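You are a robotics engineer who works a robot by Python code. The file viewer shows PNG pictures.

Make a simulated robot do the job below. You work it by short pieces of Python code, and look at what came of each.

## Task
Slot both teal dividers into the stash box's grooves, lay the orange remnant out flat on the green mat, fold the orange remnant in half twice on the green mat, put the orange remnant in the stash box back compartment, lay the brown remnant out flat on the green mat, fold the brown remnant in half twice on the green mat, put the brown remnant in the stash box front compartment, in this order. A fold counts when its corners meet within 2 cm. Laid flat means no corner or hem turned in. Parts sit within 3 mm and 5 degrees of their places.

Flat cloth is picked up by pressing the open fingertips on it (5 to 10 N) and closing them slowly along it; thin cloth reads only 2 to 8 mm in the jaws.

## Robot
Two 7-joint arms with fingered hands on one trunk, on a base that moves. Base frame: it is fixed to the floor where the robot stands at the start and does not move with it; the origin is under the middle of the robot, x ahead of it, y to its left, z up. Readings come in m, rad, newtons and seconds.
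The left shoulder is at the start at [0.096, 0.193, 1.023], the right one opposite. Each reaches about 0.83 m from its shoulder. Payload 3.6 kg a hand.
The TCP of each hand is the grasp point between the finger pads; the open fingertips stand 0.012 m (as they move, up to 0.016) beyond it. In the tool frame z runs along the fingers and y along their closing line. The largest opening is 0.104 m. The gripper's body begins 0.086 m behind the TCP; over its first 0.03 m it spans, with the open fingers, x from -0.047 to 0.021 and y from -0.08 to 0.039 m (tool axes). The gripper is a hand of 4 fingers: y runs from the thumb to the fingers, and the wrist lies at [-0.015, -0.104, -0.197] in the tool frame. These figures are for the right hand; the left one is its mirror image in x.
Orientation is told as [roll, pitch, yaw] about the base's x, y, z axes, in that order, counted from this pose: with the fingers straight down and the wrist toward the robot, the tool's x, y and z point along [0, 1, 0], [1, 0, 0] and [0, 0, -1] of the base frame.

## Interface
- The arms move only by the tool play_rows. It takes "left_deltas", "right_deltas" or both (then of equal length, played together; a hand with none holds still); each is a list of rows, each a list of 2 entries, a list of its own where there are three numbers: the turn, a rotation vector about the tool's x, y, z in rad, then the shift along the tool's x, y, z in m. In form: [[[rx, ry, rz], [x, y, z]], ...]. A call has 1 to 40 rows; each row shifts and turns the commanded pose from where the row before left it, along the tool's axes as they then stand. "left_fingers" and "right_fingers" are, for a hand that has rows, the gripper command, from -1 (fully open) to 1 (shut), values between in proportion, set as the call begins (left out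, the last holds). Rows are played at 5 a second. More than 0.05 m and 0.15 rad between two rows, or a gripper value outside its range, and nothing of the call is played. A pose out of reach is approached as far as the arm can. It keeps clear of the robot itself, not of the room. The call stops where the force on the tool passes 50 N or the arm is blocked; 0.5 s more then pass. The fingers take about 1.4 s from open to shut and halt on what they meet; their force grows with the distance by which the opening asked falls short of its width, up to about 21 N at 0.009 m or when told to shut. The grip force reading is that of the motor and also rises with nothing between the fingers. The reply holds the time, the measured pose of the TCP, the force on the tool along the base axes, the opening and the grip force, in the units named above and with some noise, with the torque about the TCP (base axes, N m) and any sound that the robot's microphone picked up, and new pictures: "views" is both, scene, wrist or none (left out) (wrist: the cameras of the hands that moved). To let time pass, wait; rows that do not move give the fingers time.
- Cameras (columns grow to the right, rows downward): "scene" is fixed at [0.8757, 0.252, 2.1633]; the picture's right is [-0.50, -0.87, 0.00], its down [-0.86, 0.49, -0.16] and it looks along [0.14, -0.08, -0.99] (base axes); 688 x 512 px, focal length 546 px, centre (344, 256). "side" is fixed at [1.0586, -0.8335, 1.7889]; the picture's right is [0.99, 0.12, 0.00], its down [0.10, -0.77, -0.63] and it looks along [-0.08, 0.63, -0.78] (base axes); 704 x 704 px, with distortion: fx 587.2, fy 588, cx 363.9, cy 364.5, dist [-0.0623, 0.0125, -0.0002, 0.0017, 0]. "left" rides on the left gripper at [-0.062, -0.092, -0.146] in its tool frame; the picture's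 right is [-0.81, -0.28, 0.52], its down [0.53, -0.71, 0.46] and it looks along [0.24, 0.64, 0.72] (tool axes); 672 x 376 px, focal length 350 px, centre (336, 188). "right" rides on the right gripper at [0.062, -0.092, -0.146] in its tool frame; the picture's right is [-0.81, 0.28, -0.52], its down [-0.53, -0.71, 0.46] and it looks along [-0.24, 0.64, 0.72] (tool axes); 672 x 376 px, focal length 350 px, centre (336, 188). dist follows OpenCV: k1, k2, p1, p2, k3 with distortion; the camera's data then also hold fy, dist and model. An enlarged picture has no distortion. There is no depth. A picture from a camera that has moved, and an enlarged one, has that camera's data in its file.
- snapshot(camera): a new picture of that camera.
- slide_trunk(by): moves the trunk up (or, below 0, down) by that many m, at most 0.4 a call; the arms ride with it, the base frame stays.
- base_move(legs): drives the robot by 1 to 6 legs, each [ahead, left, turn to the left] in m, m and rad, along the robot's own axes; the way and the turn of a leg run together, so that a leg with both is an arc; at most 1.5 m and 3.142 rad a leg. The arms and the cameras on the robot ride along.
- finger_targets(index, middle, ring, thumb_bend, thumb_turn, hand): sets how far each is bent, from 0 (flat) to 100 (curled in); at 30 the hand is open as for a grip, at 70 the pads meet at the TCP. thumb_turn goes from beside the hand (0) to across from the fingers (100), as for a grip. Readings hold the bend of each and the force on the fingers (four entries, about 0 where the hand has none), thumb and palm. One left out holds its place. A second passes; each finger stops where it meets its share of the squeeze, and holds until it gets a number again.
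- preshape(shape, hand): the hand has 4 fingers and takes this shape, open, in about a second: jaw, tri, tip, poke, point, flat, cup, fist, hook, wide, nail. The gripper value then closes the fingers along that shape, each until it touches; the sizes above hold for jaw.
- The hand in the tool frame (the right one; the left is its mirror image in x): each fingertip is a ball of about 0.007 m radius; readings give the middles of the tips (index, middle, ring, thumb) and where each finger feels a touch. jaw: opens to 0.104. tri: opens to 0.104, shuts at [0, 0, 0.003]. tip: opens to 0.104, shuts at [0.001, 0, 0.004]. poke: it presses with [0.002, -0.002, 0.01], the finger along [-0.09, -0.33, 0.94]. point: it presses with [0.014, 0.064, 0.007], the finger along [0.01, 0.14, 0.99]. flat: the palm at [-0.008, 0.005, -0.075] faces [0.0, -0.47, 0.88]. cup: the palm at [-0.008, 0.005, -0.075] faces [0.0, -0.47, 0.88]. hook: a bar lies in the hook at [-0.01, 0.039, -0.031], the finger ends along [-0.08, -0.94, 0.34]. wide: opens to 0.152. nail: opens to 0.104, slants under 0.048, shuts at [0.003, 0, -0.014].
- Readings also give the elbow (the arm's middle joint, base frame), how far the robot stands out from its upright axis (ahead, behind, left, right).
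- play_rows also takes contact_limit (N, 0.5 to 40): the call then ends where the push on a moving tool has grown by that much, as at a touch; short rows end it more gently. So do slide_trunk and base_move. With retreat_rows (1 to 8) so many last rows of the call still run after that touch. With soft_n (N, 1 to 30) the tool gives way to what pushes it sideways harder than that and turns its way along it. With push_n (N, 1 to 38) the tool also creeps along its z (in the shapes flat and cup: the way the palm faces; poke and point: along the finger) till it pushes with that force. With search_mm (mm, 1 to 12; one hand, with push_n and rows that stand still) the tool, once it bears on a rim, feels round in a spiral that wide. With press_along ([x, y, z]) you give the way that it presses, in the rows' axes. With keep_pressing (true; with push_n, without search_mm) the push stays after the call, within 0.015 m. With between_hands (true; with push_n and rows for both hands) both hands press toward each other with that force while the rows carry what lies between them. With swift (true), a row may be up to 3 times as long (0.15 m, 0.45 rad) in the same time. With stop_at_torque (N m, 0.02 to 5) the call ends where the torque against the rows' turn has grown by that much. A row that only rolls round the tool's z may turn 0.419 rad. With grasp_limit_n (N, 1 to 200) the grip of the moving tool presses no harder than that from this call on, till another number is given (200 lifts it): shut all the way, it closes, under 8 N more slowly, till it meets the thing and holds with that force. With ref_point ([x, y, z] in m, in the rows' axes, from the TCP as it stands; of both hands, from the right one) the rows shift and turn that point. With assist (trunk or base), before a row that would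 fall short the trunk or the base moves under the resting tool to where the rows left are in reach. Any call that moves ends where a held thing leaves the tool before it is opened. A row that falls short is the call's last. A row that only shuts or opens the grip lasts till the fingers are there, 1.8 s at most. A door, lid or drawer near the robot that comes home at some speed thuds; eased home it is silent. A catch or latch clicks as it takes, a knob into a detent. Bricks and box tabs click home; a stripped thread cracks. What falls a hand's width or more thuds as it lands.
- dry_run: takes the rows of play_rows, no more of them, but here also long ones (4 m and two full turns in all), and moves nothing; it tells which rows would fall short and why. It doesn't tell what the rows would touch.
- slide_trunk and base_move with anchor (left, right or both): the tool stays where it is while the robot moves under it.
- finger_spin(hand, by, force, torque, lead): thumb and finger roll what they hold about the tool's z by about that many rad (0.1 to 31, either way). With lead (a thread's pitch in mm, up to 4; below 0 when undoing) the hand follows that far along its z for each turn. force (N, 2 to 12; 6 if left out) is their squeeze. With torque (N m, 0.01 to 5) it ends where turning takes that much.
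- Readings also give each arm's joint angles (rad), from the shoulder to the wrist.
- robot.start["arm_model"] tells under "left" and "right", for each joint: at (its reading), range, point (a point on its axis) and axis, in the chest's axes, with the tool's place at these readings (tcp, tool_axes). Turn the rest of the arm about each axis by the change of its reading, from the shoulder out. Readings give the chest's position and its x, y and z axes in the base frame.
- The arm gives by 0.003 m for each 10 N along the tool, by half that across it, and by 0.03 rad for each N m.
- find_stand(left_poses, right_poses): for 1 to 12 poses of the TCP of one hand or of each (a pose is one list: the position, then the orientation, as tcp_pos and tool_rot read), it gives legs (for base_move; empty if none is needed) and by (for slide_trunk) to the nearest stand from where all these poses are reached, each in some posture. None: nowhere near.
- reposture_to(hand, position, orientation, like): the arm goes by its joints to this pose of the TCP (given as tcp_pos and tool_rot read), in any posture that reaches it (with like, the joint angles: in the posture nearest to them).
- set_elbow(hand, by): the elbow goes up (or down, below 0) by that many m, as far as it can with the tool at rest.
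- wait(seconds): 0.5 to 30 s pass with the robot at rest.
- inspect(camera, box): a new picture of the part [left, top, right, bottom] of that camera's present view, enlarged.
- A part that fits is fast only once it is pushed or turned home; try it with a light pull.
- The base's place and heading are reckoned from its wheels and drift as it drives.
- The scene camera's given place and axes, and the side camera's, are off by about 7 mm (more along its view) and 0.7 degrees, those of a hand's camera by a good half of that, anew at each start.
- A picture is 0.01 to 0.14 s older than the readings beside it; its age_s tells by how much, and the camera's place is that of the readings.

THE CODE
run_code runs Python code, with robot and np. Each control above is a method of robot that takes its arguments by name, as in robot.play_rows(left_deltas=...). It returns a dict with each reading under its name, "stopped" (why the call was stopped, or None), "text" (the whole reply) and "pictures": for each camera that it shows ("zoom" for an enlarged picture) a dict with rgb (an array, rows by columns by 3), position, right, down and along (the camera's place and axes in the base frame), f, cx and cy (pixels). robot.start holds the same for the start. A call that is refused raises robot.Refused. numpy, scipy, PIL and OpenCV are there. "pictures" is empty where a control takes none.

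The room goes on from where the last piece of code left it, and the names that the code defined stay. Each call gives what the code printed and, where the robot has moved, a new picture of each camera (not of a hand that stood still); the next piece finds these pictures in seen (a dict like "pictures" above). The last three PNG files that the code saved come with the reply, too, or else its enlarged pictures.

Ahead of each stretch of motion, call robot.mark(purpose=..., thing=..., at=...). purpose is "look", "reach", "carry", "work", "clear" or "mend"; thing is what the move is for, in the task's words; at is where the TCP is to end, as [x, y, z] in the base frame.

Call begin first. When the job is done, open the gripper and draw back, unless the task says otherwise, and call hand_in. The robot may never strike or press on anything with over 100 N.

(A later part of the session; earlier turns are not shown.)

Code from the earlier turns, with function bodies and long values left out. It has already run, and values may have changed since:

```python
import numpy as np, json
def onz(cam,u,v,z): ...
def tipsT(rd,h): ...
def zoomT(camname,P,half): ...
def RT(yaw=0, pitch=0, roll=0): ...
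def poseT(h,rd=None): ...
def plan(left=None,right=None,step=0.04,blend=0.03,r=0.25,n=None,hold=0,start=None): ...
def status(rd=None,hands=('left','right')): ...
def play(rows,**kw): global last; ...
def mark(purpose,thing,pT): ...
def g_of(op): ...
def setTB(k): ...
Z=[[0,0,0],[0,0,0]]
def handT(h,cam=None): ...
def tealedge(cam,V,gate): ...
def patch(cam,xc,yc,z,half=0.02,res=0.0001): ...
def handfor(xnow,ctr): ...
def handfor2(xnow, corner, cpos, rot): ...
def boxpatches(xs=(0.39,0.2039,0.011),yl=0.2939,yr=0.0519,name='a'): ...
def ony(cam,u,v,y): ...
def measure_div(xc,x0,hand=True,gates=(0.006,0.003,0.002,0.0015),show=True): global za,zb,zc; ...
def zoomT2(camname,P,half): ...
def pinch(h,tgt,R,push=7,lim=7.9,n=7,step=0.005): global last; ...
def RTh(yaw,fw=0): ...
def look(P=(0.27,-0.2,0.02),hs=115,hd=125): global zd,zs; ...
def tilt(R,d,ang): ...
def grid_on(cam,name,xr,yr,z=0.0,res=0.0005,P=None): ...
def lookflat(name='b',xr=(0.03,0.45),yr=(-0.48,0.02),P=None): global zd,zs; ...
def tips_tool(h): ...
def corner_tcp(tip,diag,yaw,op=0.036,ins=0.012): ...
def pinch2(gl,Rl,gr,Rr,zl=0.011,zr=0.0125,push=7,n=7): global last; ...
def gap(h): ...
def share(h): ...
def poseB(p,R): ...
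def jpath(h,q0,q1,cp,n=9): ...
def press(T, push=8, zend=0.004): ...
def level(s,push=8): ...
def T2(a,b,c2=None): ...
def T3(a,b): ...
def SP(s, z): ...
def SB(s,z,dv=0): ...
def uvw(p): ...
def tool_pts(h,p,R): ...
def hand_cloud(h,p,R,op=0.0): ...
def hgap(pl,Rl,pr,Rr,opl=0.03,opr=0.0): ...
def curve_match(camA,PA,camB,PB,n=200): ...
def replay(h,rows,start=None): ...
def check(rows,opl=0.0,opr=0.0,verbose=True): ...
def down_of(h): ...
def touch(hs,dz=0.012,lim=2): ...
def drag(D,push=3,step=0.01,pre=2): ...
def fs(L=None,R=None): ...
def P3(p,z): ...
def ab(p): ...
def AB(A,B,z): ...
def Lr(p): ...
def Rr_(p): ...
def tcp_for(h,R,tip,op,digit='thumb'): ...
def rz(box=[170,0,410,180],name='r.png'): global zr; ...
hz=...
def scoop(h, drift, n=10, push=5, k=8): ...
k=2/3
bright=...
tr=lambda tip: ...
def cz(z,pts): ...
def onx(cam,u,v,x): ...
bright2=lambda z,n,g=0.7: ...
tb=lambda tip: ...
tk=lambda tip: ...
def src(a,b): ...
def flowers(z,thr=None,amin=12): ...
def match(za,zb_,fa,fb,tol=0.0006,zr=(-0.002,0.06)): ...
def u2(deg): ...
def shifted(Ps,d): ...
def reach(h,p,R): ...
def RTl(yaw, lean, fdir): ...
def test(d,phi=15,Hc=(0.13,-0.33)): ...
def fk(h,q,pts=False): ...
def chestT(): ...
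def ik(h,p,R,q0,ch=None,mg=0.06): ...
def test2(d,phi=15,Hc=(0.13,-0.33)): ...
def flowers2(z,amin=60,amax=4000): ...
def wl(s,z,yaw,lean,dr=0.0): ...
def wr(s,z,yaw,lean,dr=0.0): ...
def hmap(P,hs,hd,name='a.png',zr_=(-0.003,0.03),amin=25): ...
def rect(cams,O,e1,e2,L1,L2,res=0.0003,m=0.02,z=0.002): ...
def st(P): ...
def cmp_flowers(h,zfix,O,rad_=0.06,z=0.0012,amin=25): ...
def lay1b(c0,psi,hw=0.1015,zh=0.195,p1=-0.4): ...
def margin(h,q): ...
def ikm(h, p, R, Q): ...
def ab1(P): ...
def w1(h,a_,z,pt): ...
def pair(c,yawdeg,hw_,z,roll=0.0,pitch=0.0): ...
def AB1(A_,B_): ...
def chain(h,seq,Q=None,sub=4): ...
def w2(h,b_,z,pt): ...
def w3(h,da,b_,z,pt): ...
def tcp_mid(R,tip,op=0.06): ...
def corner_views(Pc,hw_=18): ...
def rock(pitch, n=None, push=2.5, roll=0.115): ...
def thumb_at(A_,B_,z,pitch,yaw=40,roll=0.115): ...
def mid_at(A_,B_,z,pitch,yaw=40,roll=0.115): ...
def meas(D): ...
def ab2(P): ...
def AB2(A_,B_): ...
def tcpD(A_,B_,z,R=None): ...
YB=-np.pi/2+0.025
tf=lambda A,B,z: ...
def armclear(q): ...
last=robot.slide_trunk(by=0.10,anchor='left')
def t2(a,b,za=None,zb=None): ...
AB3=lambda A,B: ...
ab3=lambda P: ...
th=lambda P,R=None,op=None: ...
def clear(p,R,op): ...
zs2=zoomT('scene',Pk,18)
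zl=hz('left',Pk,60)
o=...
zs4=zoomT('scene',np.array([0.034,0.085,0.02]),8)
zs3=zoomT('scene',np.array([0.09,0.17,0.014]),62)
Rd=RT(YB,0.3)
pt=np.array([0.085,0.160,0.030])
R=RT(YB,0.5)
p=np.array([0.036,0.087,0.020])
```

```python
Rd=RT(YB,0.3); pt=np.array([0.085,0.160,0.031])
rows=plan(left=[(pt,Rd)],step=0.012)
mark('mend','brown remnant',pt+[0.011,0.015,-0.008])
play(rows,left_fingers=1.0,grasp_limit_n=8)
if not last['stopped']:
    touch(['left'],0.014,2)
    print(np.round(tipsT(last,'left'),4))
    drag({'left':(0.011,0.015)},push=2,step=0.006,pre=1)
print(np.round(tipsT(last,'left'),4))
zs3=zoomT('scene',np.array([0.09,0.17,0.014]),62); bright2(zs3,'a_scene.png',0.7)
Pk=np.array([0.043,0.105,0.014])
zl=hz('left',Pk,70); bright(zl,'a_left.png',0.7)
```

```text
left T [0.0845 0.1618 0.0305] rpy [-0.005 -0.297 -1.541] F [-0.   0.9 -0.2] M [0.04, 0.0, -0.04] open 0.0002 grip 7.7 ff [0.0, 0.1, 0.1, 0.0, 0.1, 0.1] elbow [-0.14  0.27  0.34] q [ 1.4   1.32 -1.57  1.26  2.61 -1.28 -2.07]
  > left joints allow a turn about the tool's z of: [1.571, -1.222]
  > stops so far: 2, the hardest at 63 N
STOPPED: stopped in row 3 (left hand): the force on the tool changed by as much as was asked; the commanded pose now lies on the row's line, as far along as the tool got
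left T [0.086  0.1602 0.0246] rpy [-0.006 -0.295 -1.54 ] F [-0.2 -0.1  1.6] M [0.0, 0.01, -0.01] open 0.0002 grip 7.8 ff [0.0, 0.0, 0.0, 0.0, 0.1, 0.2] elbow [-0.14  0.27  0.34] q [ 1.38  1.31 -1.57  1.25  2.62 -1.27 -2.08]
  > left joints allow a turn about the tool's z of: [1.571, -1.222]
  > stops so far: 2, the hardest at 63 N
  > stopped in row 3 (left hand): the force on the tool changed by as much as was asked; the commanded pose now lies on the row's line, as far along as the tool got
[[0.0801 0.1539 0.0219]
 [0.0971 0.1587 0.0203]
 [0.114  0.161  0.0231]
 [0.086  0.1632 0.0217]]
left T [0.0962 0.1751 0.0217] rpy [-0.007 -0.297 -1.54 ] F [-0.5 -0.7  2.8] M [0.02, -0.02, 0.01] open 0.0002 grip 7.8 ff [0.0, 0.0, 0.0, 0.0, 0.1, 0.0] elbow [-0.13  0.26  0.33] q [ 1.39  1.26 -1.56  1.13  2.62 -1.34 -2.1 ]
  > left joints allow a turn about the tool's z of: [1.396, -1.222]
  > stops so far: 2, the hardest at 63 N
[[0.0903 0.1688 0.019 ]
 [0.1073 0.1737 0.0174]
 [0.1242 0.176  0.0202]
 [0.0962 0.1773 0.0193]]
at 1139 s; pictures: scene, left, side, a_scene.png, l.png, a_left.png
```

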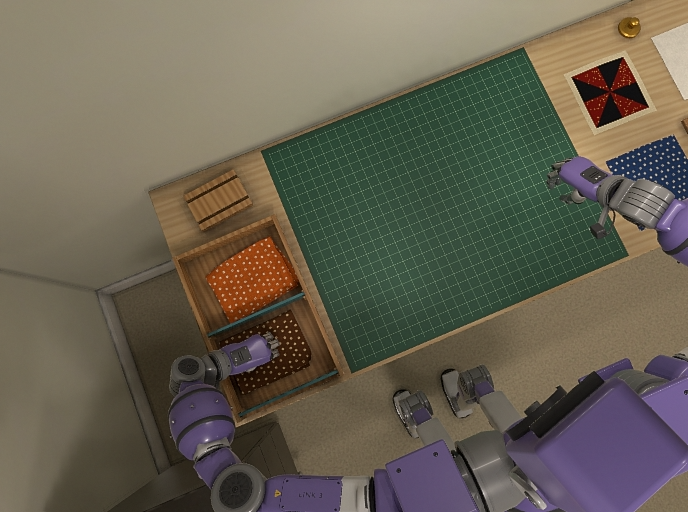

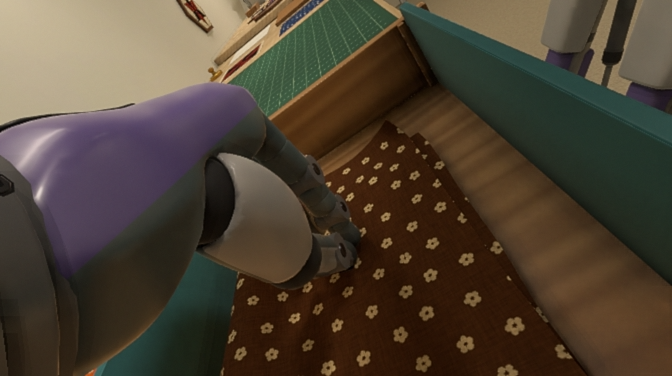

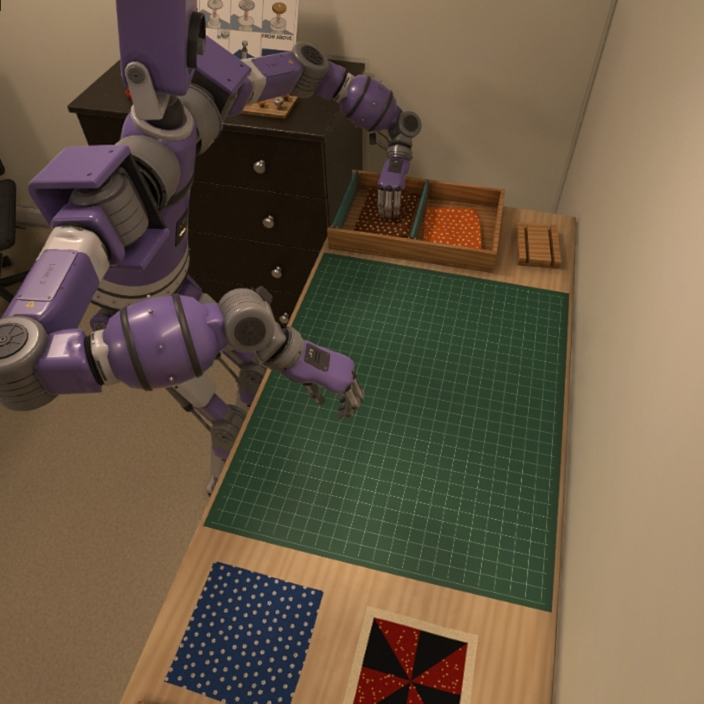

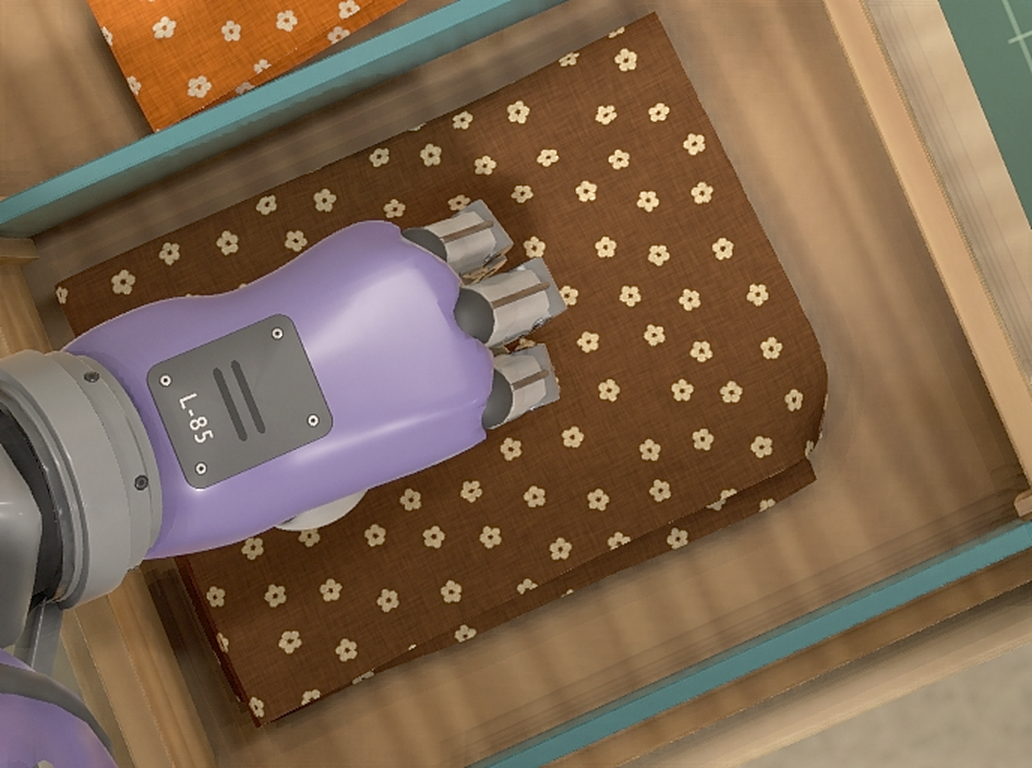

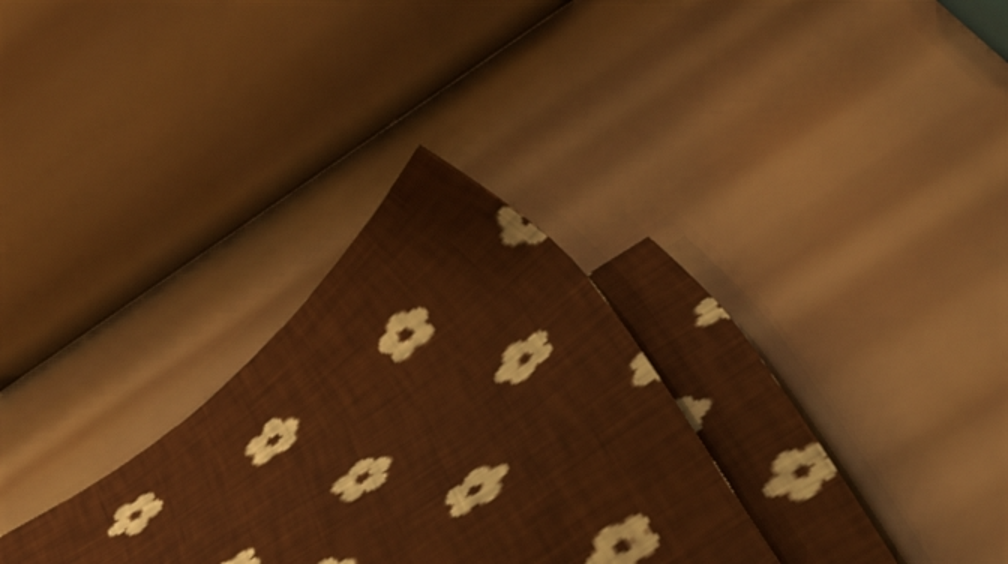

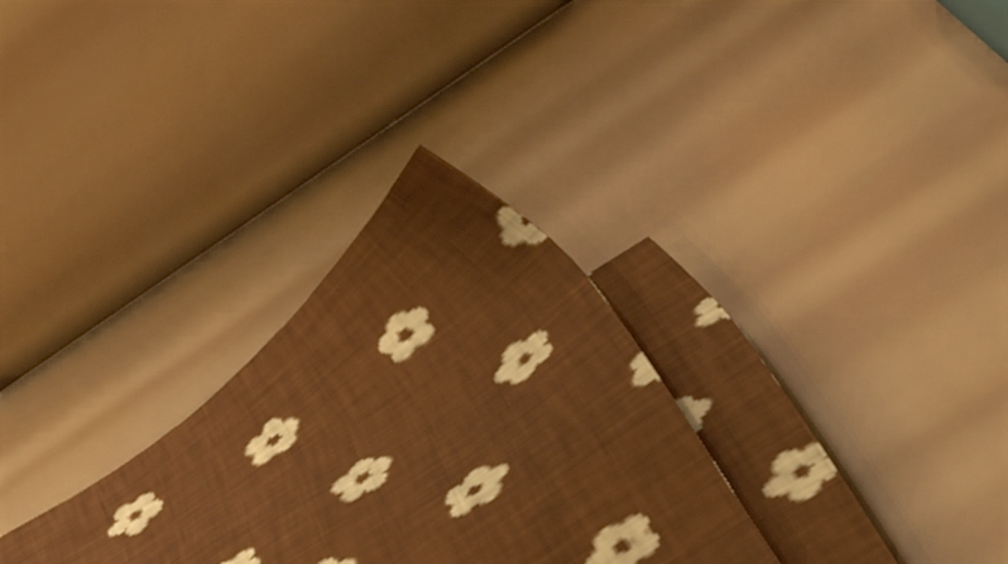

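```python
zs2=zoomT('scene',Pk,18); bright2(zs2,'a_scene.png',0.7)
p0,R0=poseT('left'); loc=(np.array(tipsT(last,'left'))-p0)@R0; print(np.round(loc,4))
for rl in (0.15,-0.15):
    R=RT(YB,0.12,rl); print(rl,np.round(loc@R.T,4))
```

```text
[[-0.006   0.0051  0.0044]
 [ 0.0111  0.0005  0.0045]
 [ 0.028  -0.0004  0.0012]
 [ 0.0001 -0.0027  0.0016]]
0.15 [[-0.0051 -0.0058 -0.0046]
 [ 0.0117 -0.0005 -0.0027]
 [ 0.0279  0.0015  0.0029]
 [ 0.0003  0.0025 -0.0019]]
-0.15 [[-0.0065 -0.0056 -0.0028]
 [ 0.0103 -0.001  -0.006 ]
 [ 0.0275  0.0004 -0.0054]
 [-0.0002  0.0025 -0.0019]]
at 1141 s; pictures: a_scene.png
```

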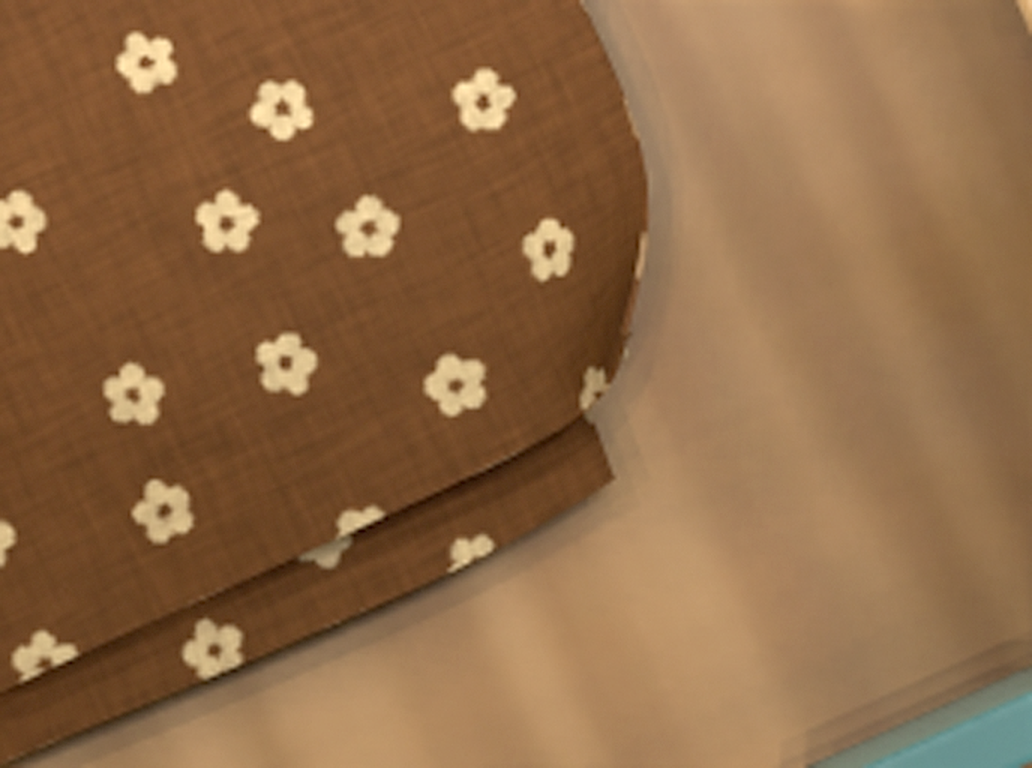

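```python
o=meas({'D':[(zs2,624,333),(zl,421,146)],'W':[(zs2,614,478),(zl,649,237)],'fh':[(zs2,595,388),(zl,521,226)],'f1':[(zs2,549,249),(zl,405,334)],'f2':[(zs2,456,385),(zl,524,357)]})
for n_,v in o.items(): print(n_,np.round(v,4))
Ri=RT(YB,0.14,0.15); li=loc[0].copy()
ix=lambda P,R=None: np.array(P)-(Ri if R is None else R)@li
for P in ([0.052,0.106,0.027],[0.044,0.097,0.026],[0.0365,0.0905,0.0155],[0.032,0.086,0.0155]):
    print(P,np.round(ix(P),4),clear(ix(P),Ri,0.0))
```

```text
D [-0.237   0.074   0.0249] [0.0014, 0.0014]
W [-0.2508  0.069   0.0081] [0.0014, 0.0014]
fh [-0.2435  0.0745  0.0151] [0.0013, 0.0013]
f1 [-0.2338  0.085   0.0117] [0.0013, 0.0013]
f2 [-0.2497  0.087   0.011 ] [0.0013, 0.0013]
{'W-D': 0.0223, 'fh-D': 0.0117, 'fh-W': 0.0116, 'f1-D': 0.0175, 'f1-W': 0.0236, 'f1-fh': 0.0147, 'f2-D': 0.0229, 'f2-W': 0.0182, 'f2-fh': 0.0145, 'f2-f1': 0.0161}
D [0.0443 0.0941 0.0249]
W [0.0316 0.1015 0.0081]
fh [0.0406 0.0994 0.0151]
f1 [0.0548 0.0987 0.0117]
f2 [0.0461 0.1122 0.011 ]
[0.052, 0.106, 0.027] [0.0571 0.1119 0.0315] [0.0749 0.0365 0.1406 0.0248]
[0.044, 0.097, 0.026] [0.0491 0.1029 0.0305] [0.0659 0.0285 0.1316 0.0238]
[0.0365, 0.0905, 0.0155] [0.0416 0.0964 0.02  ] [0.0564 0.0189 0.1525 0.0133]
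[0.032, 0.086, 0.0155] [0.0371 0.0919 0.02  ] [0.0519 0.0144 0.148  0.0133]
at 1141 s; pictures: none, as the robot has not moved
```

```python
p0,R0=poseT('left')
w=[(p0+[-0.002,-0.003,0.014],R0),(ix([0.060,0.116,0.029]),Ri),(ix([0.051,0.103,0.0255]),Ri)]
rows=plan(left=w,step=0.02,blend=0.008)
r2=plan(left=[(ix([0.0445,0.0955,0.0245]),Ri),(ix([0.0400,0.0900,0.0205]),Ri)],step=0.005,blend=0.003,start={'left':w[-1]})
if check({'left_deltas':rows['left_deltas']+r2['left_deltas']},0.0,0.02):
    mark('mend','brown remnant',ix([0.0400,0.0900,0.0205]))
    play({'left_deltas':rows['left_deltas']+r2['left_deltas']})
print(np.round(tipsT(last,'left'),4))
Pk=np.array([0.04,0.097,0.014])
zl=hz('left',Pk,70); bright(zl,'a_left.png',0.7)
```

```text
rows 12 min gap 0.582 at 11 dist [0.669 0.735] | every row is in reach
left T [0.045  0.0961 0.0249] rpy [ 0.155 -0.138 -1.552] F [ 0.7 -0.3 -0.4] M [0.0, -0.02, -0.01] open 0.0002 grip 8.0 ff [0.1, 0.0, 0.1, 0.1, 0.1, 0.0] elbow [-0.2   0.29  0.38] q [ 1.32  1.53 -1.57  1.85  2.38 -0.77 -1.92]
  > left joints allow a turn about the tool's z of: [2.618, -1.571]
  > stops so far: 2, the hardest at 63 N
[[0.0399 0.0902 0.0203]
 [0.0573 0.0944 0.0225]
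 [0.0729 0.0974 0.0279]
 [0.0453 0.0986 0.0229]]
at 1146 s; pictures: scene, left, side, l.png, a_left.png
```

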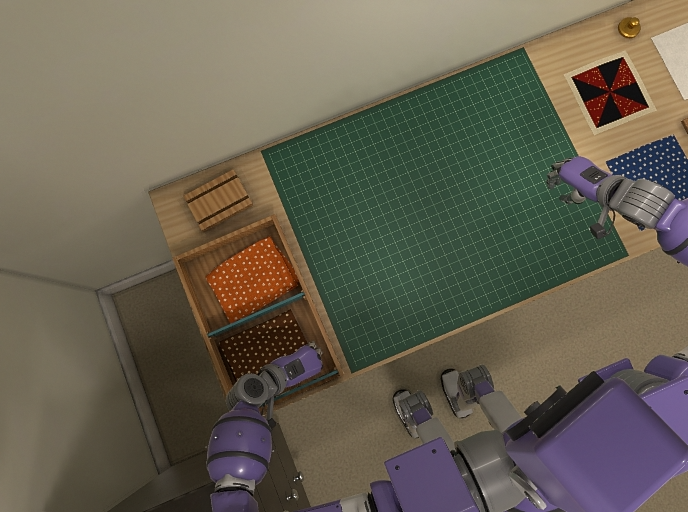

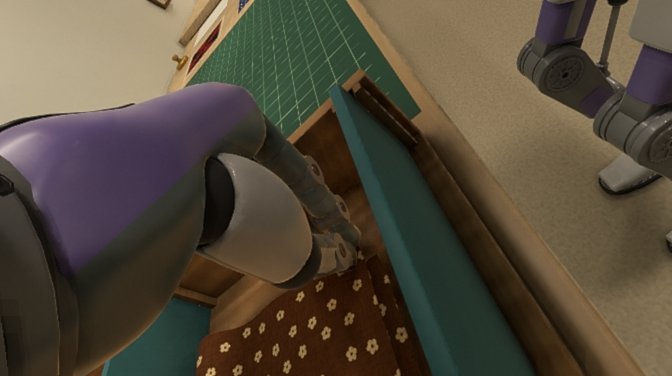

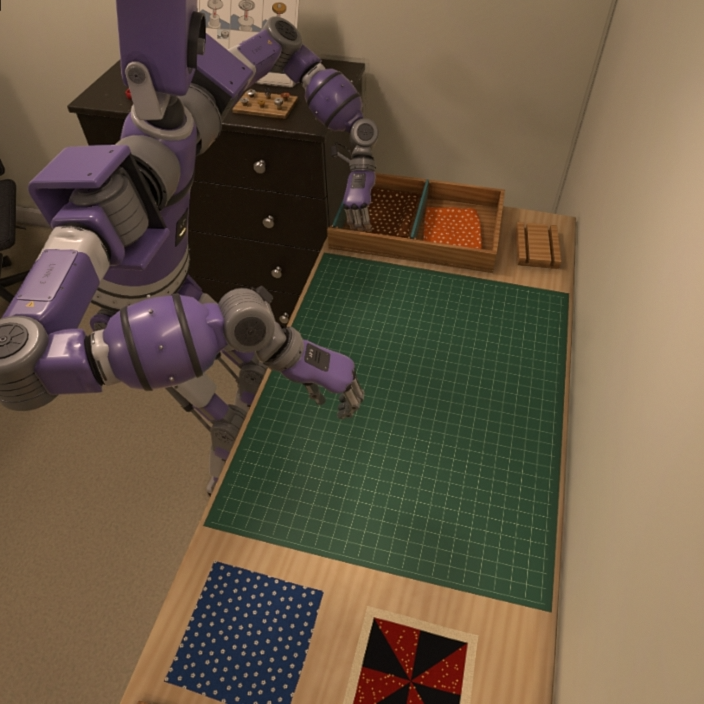

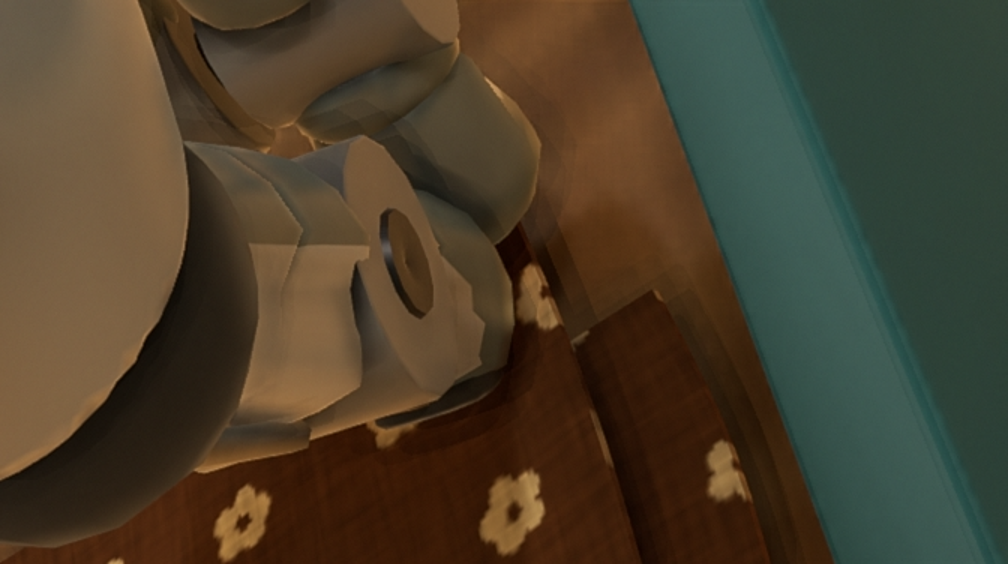

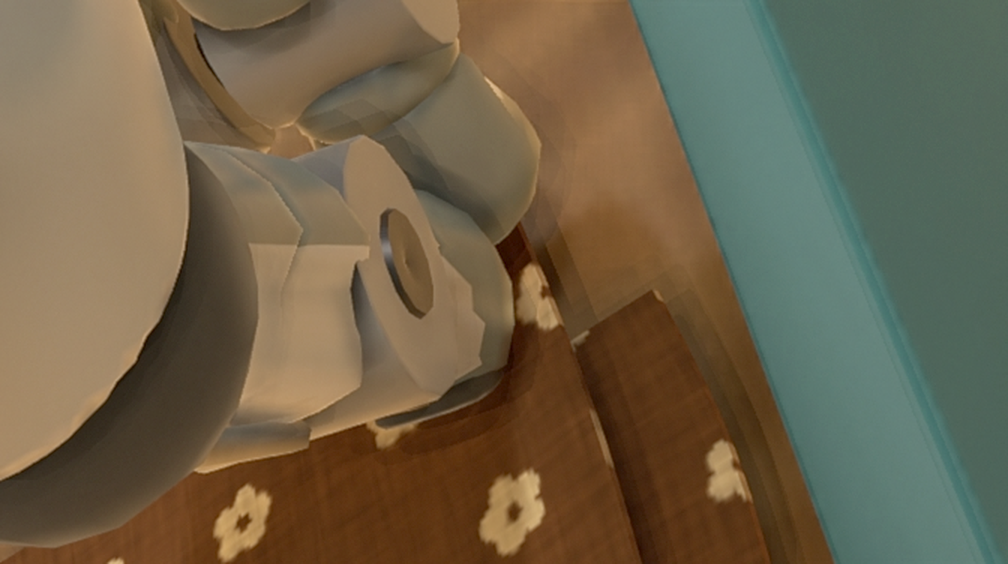

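```python
for nm,(u,v,z) in dict(W=(657,291,0.0085),fh=(537,295,0.012),hem=(522,225,0.0125),f2=(512,512,0.0115),fW=(728,470,0.009)).items():
    print(nm,np.round(onz(zl,u*k,v*k,z),4))
```

```text
W [0.0311 0.1006 0.0085]
fh [0.0388 0.0976 0.012 ]
hem [0.0382 0.0918 0.0125]
f2 [0.0457 0.1118 0.0115]
fW [0.0298 0.1165 0.009 ]
at 1146 s; pictures: none, as the robot has not moved
```

```python
pt=ix([0.0370,0.0860,0.0125])
mark('mend','brown remnant',ix([0.0375,0.0865,0.015]))
play(plan(left=[(ix([0.0378,0.0870,0.0185]),Ri),(pt,Ri)],step=0.003,blend=0.002,r=0),contact_limit=3)
print(np.round(tipsT(last,'left'),4))
play({'left_deltas':[Z]*20},push_n=3,press_along=down_of('left'))
print(np.round(tipsT(last,'left'),4))
zl=hz('left',Pk,70); bright(zl,'a_left.png',0.7)
```

```text
STOPPED: stopped in row 4 (left hand): the force on the tool changed by as much as was asked; the commanded pose now lies on the row's line, as far along as the tool got
left T [0.0435 0.0932 0.0214] rpy [ 0.153 -0.139 -1.541] F [0.2 1.  0.5] M [-0.01, -0.01, -0.04] open 0.0002 grip 7.6 ff [0.0, 0.1, 0.0, 0.0, 0.0, 0.0] elbow [-0.2   0.29  0.38] q [ 1.31  1.53 -1.57  1.86  2.38 -0.74 -1.92]
  > left joints allow a turn about the tool's z of: [2.618, -1.571]
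  > stops so far: 2, the hardest at 63 N
  > stopped in row 4 (left hand): the force on the tool changed by as much as was asked; the commanded pose now lies on the row's line, as far along as the tool got
[[0.0384 0.0872 0.0168]
 [0.0548 0.0927 0.02  ]
 [0.0726 0.0941 0.0259]
 [0.0446 0.0974 0.0186]]
left T [0.0438 0.0935 0.0212] rpy [ 0.153 -0.139 -1.541] F [0.7 0.4 3.6] M [0.03, 0.0, 0.0] open 0.0002 grip 7.8 ff [0.1, 0.1, 0.1, 0.1, 0.0, 0.0] elbow [-0.2   0.29  0.38] q [ 1.31  1.53 -1.57  1.86  2.38 -0.74 -1.92]
  > left joints allow a turn about the tool's z of: [2.618, -1.571]
  > stops so far: 2, the hardest at 63 N
[[0.0381 0.0881 0.0166]
 [0.0551 0.093  0.0198]
 [0.0728 0.0945 0.0257]
 [0.0436 0.0966 0.0188]]
at 1152 s; pictures: scene, left, side, l.png, a_left.png
```

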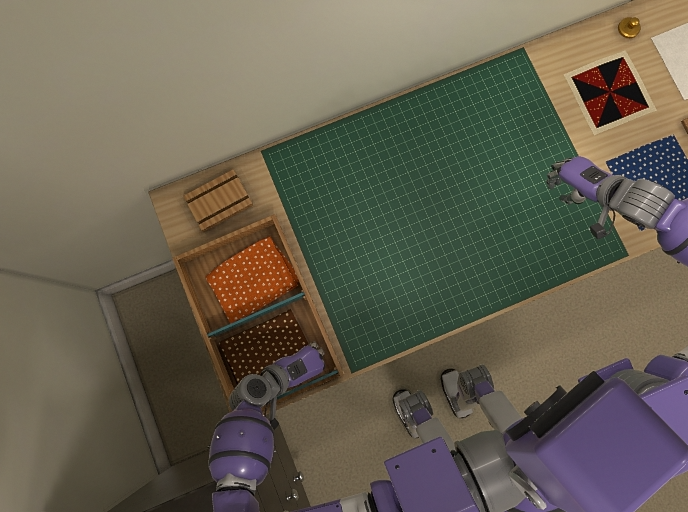

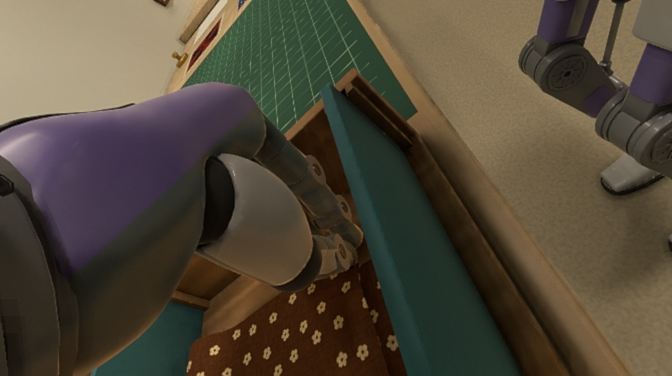

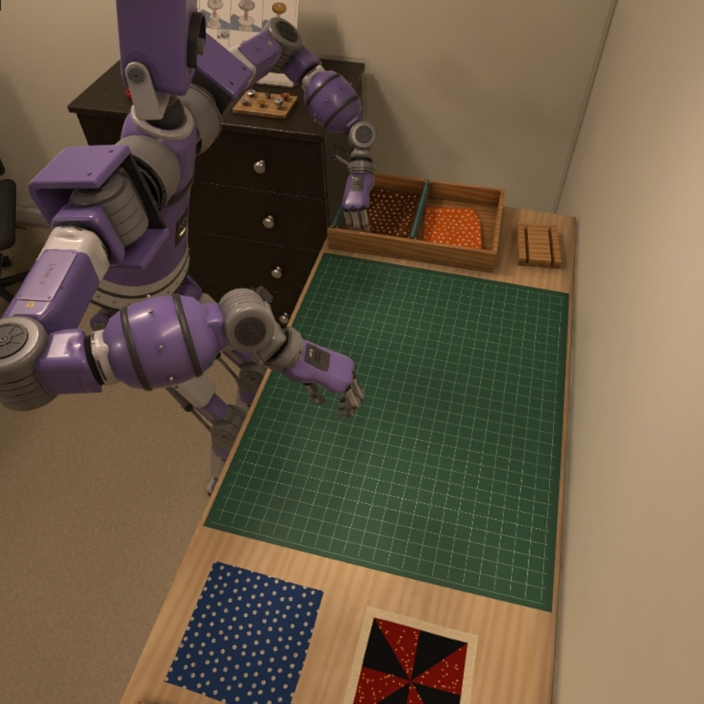

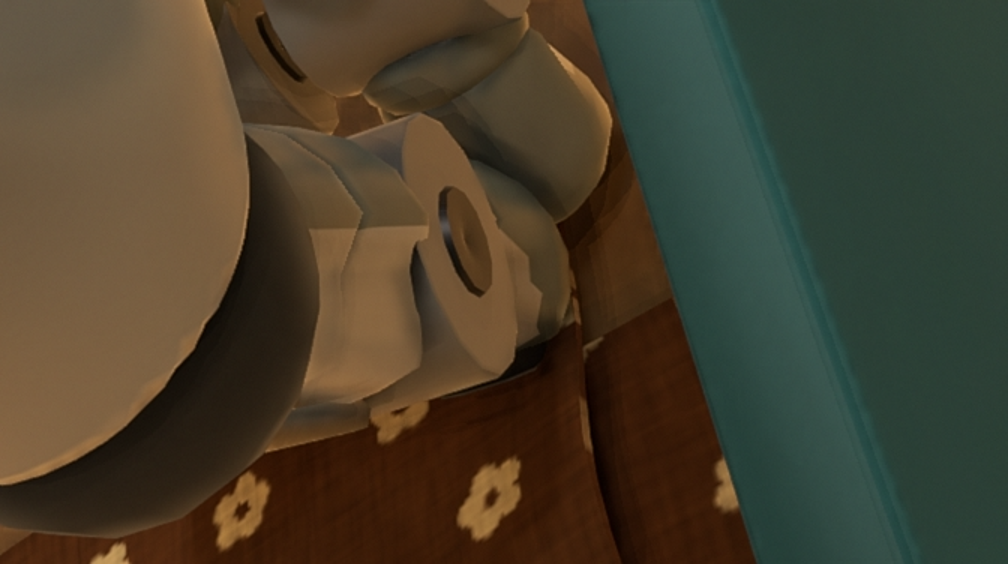

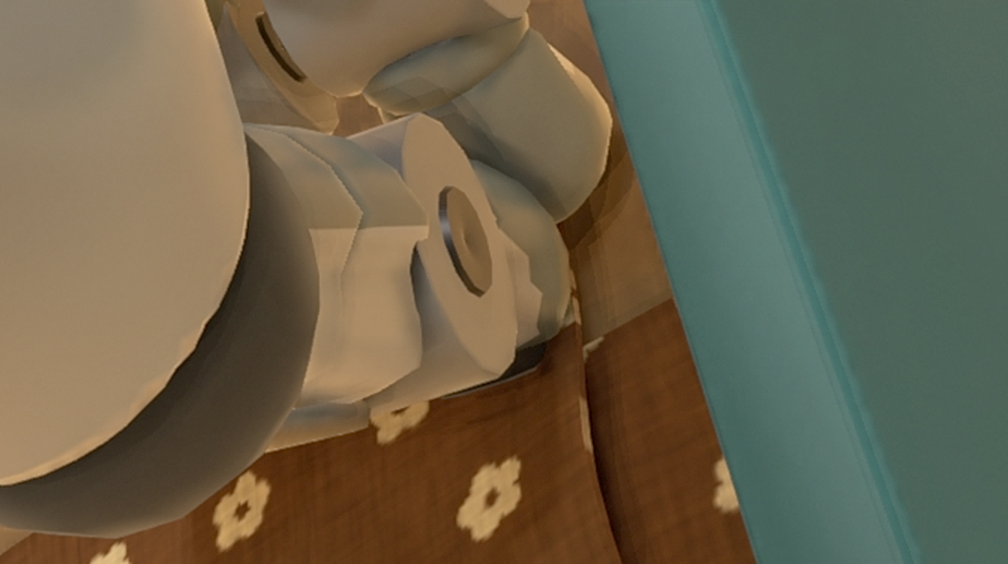

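```python
last=robot.wait(seconds=12); status(hands=['left'])
p0,R0=poseT('left')
Rh=RT(YB,0.14,0.05); ph=np.array([0.070,0.155,0.062])
rows=plan(left=[(p0+[0.001,0.001,0.022],R0),(ph,Rh)],step=0.02,blend=0.012)
if check(rows,0.0,0.02):
    mark('clear','brown remnant',ph)
    play(rows)
Pk=np.array([0.04,0.10,0.014])
zs2=zoomT('scene',Pk,18); bright2(zs2,'a_scene.png',0.7)
zl=hz('left',Pk,60); bright(zl,'a_left.png',0.7)
```

```text
left T [0.0437 0.0934 0.0212] rpy [ 0.153 -0.139 -1.541] F [ 0.8 -0.1  3.2] M [0.0, 0.03, -0.02] open 0.0002 grip 8.5 ff [0.0, 0.0, 0.1, 0.0, 0.0, 0.0] elbow [-0.2   0.29  0.38] q [ 1.31  1.53 -1.57  1.86  2.38 -0.74 -1.92]
  > stops so far: 2, the hardest at 63 N
rows 6 min gap 0.578 at 0 dist [0.666 0.713] | every row is in reach
left T [0.0673 0.1549 0.0591] rpy [ 0.043 -0.145 -1.547] F [-0.4 -0.2 -0.3] M [-0.01, -0.03, 0.02] open 0.0002 grip 8.2 ff [0.0, 0.0, 0.1, 0.0, 0.1, 0.0] elbow [-0.18  0.29  0.37] q [ 1.38  1.49 -1.46  1.59  2.4  -1.12 -1.87]
  > left joints allow a turn about the tool's z of: [1.92, -1.047]
  > stops so far: 2, the hardest at 63 N
at 1167 s; pictures: scene, left, side, a_scene.png, l.png, a_left.png
```

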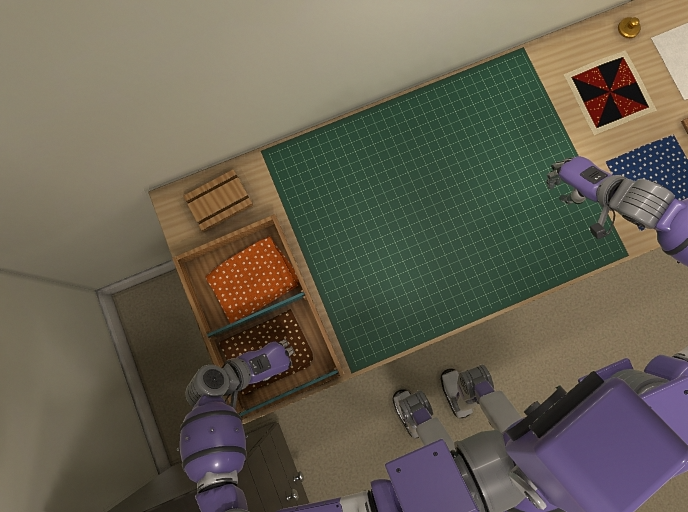

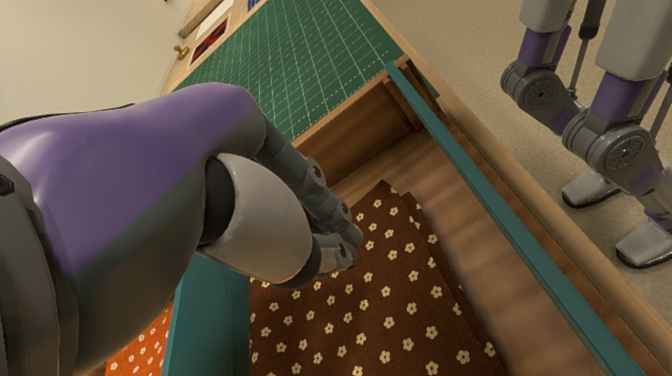

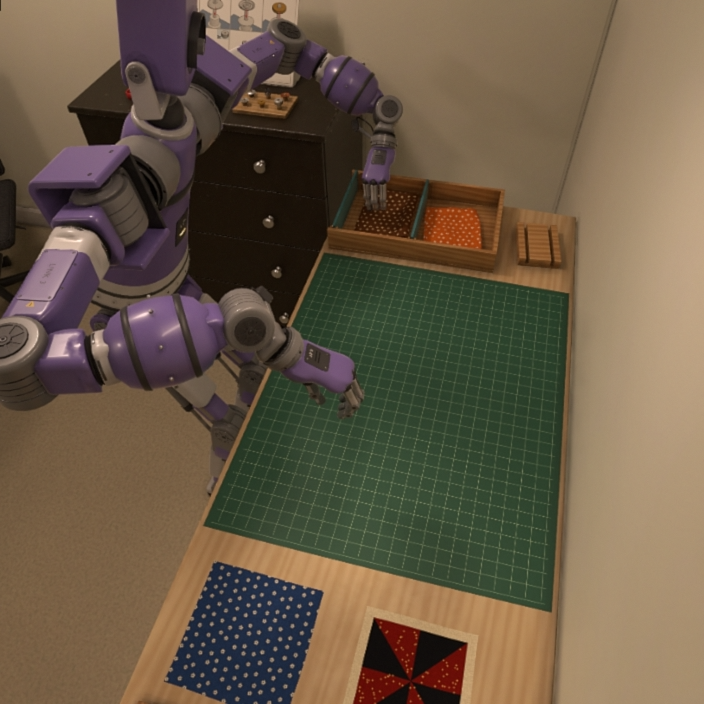

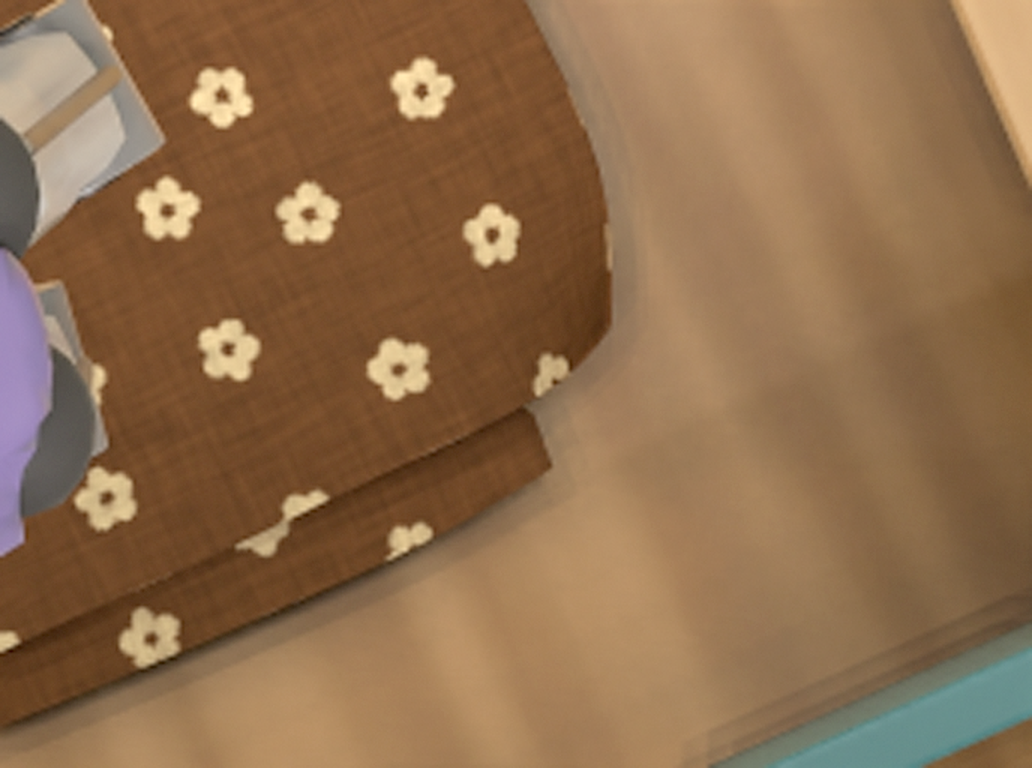

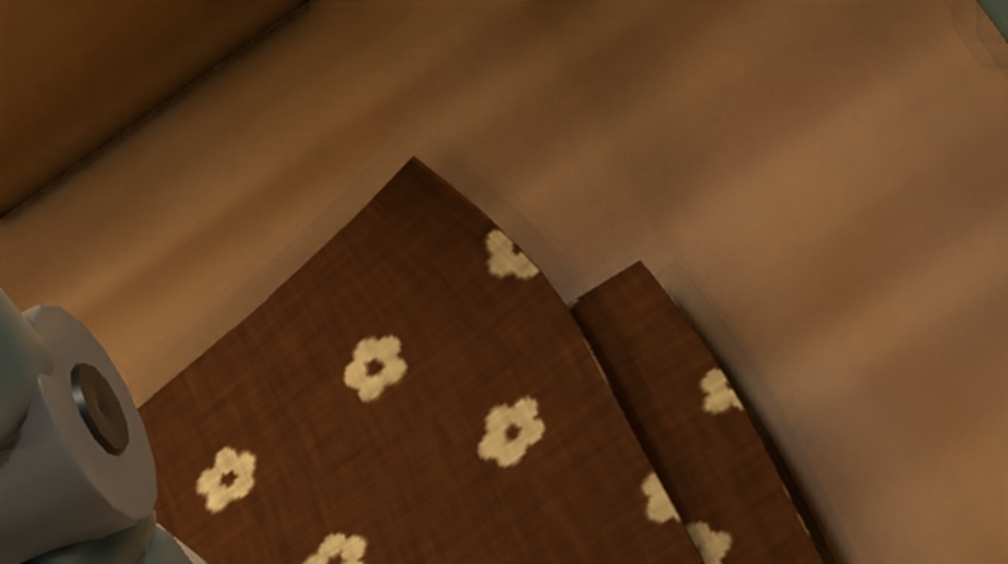

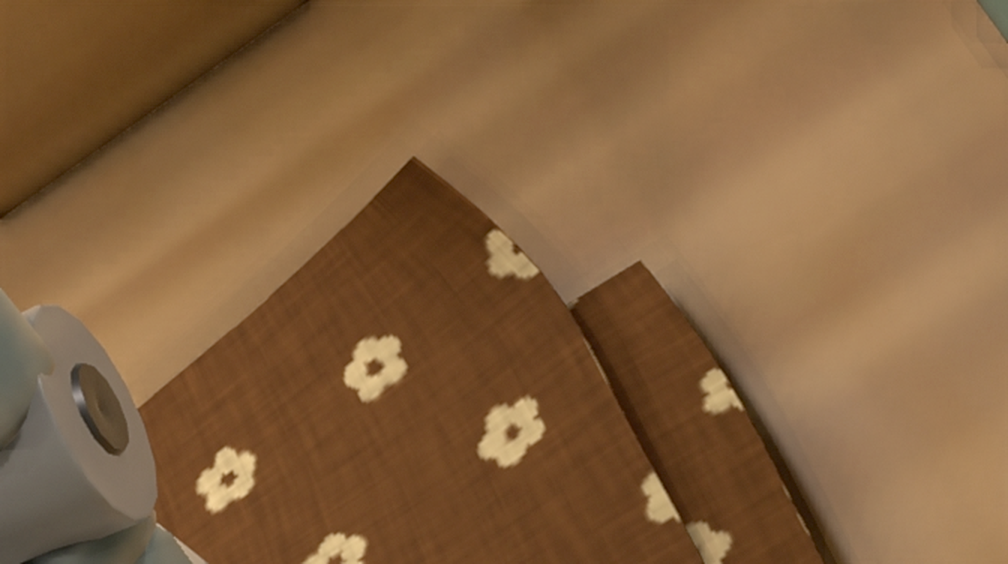

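```python
o=meas({'D':[(zs2,613,324),(zl,413,157)],'W':[(zs2,552,465),(zl,640,261)],'fh':[(zs2,552,375),(zl,511,255)],'f1':[(zs2,492,235),(zl,375,368)],'f2':[(zs2,399,369),(zl,511,431)]})
for n_,v in o.items(): print(n_,np.round(v,4))
```

```text
D [-0.2343  0.0689  0.0213] [0.001, 0.001]
W [-0.2499  0.0682  0.0085] [0.0012, 0.0012]
fh [-0.2418  0.0722  0.0134] [0.001, 0.001]
f1 [-0.2326  0.084   0.0113] [0.001, 0.001]
f2 [-0.2484  0.086   0.0107] [0.001, 0.001]
{'W-D': 0.0202, 'fh-D': 0.0114, 'fh-W': 0.0103, 'f1-D': 0.0182, 'f1-W': 0.0236, 'f1-fh': 0.0151, 'f2-D': 0.0245, 'f2-W': 0.018, 'f2-fh': 0.0155, 'f2-f1': 0.0159}
D [0.0422 0.0888 0.0213]
W [0.0316 0.1003 0.0085]
fh [0.0399 0.0967 0.0134]
f1 [0.0548 0.0971 0.0113]
f2 [0.0462 0.1105 0.0107]
at 1167 s; pictures: none, as the robot has not moved
```

```python
OPD=0.006; Rd=RT(YB,0.46,-0.10)
pa=th([0.0415,0.0885,0.034]); pb=th([0.0390,0.0865,0.0125])
print(clear(pa,Rd,OPD),clear(pb+[0,0,0.003],Rd,OPD))
rows=plan(left=[(th([0.047,0.098,0.045]),Rd),(pa,Rd)],step=0.018,blend=0.01)
if check(rows,OPD,0.02):
    mark('mend','brown remnant',pb+[0,0,0.003])
    play(rows,left_fingers=g_of(OPD))
print(np.round(tipsT(last,'left'),4))
Pk=np.array([0.04,0.097,0.016])
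zl=hz('left',Pk,70); bright(zl,'a_left.png',0.7)
```

```text
[0.0612 0.024  0.1461 0.0303] [0.0509 0.0215 0.1702 0.0118]
rows 9 min gap 0.578 at 8 dist [0.65  0.711] | every row is in reach
left T [0.0436 0.078  0.0428] rpy [-0.093 -0.457 -1.546] F [-0.6  0.9  0.3] M [-0.01, 0.0, 0.01] open 0.004 grip 0.2 ff [0.1, 0.1, 0.0, 0.0, 0.1, 0.0] elbow [-0.16  0.28  0.34] q [ 1.24  1.36 -1.47  1.53  2.68 -1.2  -2.  ]
  > left joints allow a turn about the tool's z of: [1.745, -1.222]
  > stops so far: 2, the hardest at 63 N
[[0.0375 0.0679 0.0436]
 [0.0542 0.0669 0.0435]
 [0.072  0.0674 0.0452]
 [0.0445 0.0864 0.0351]]
at 1169 s; pictures: scene, left, side, l.png, a_left.png
```

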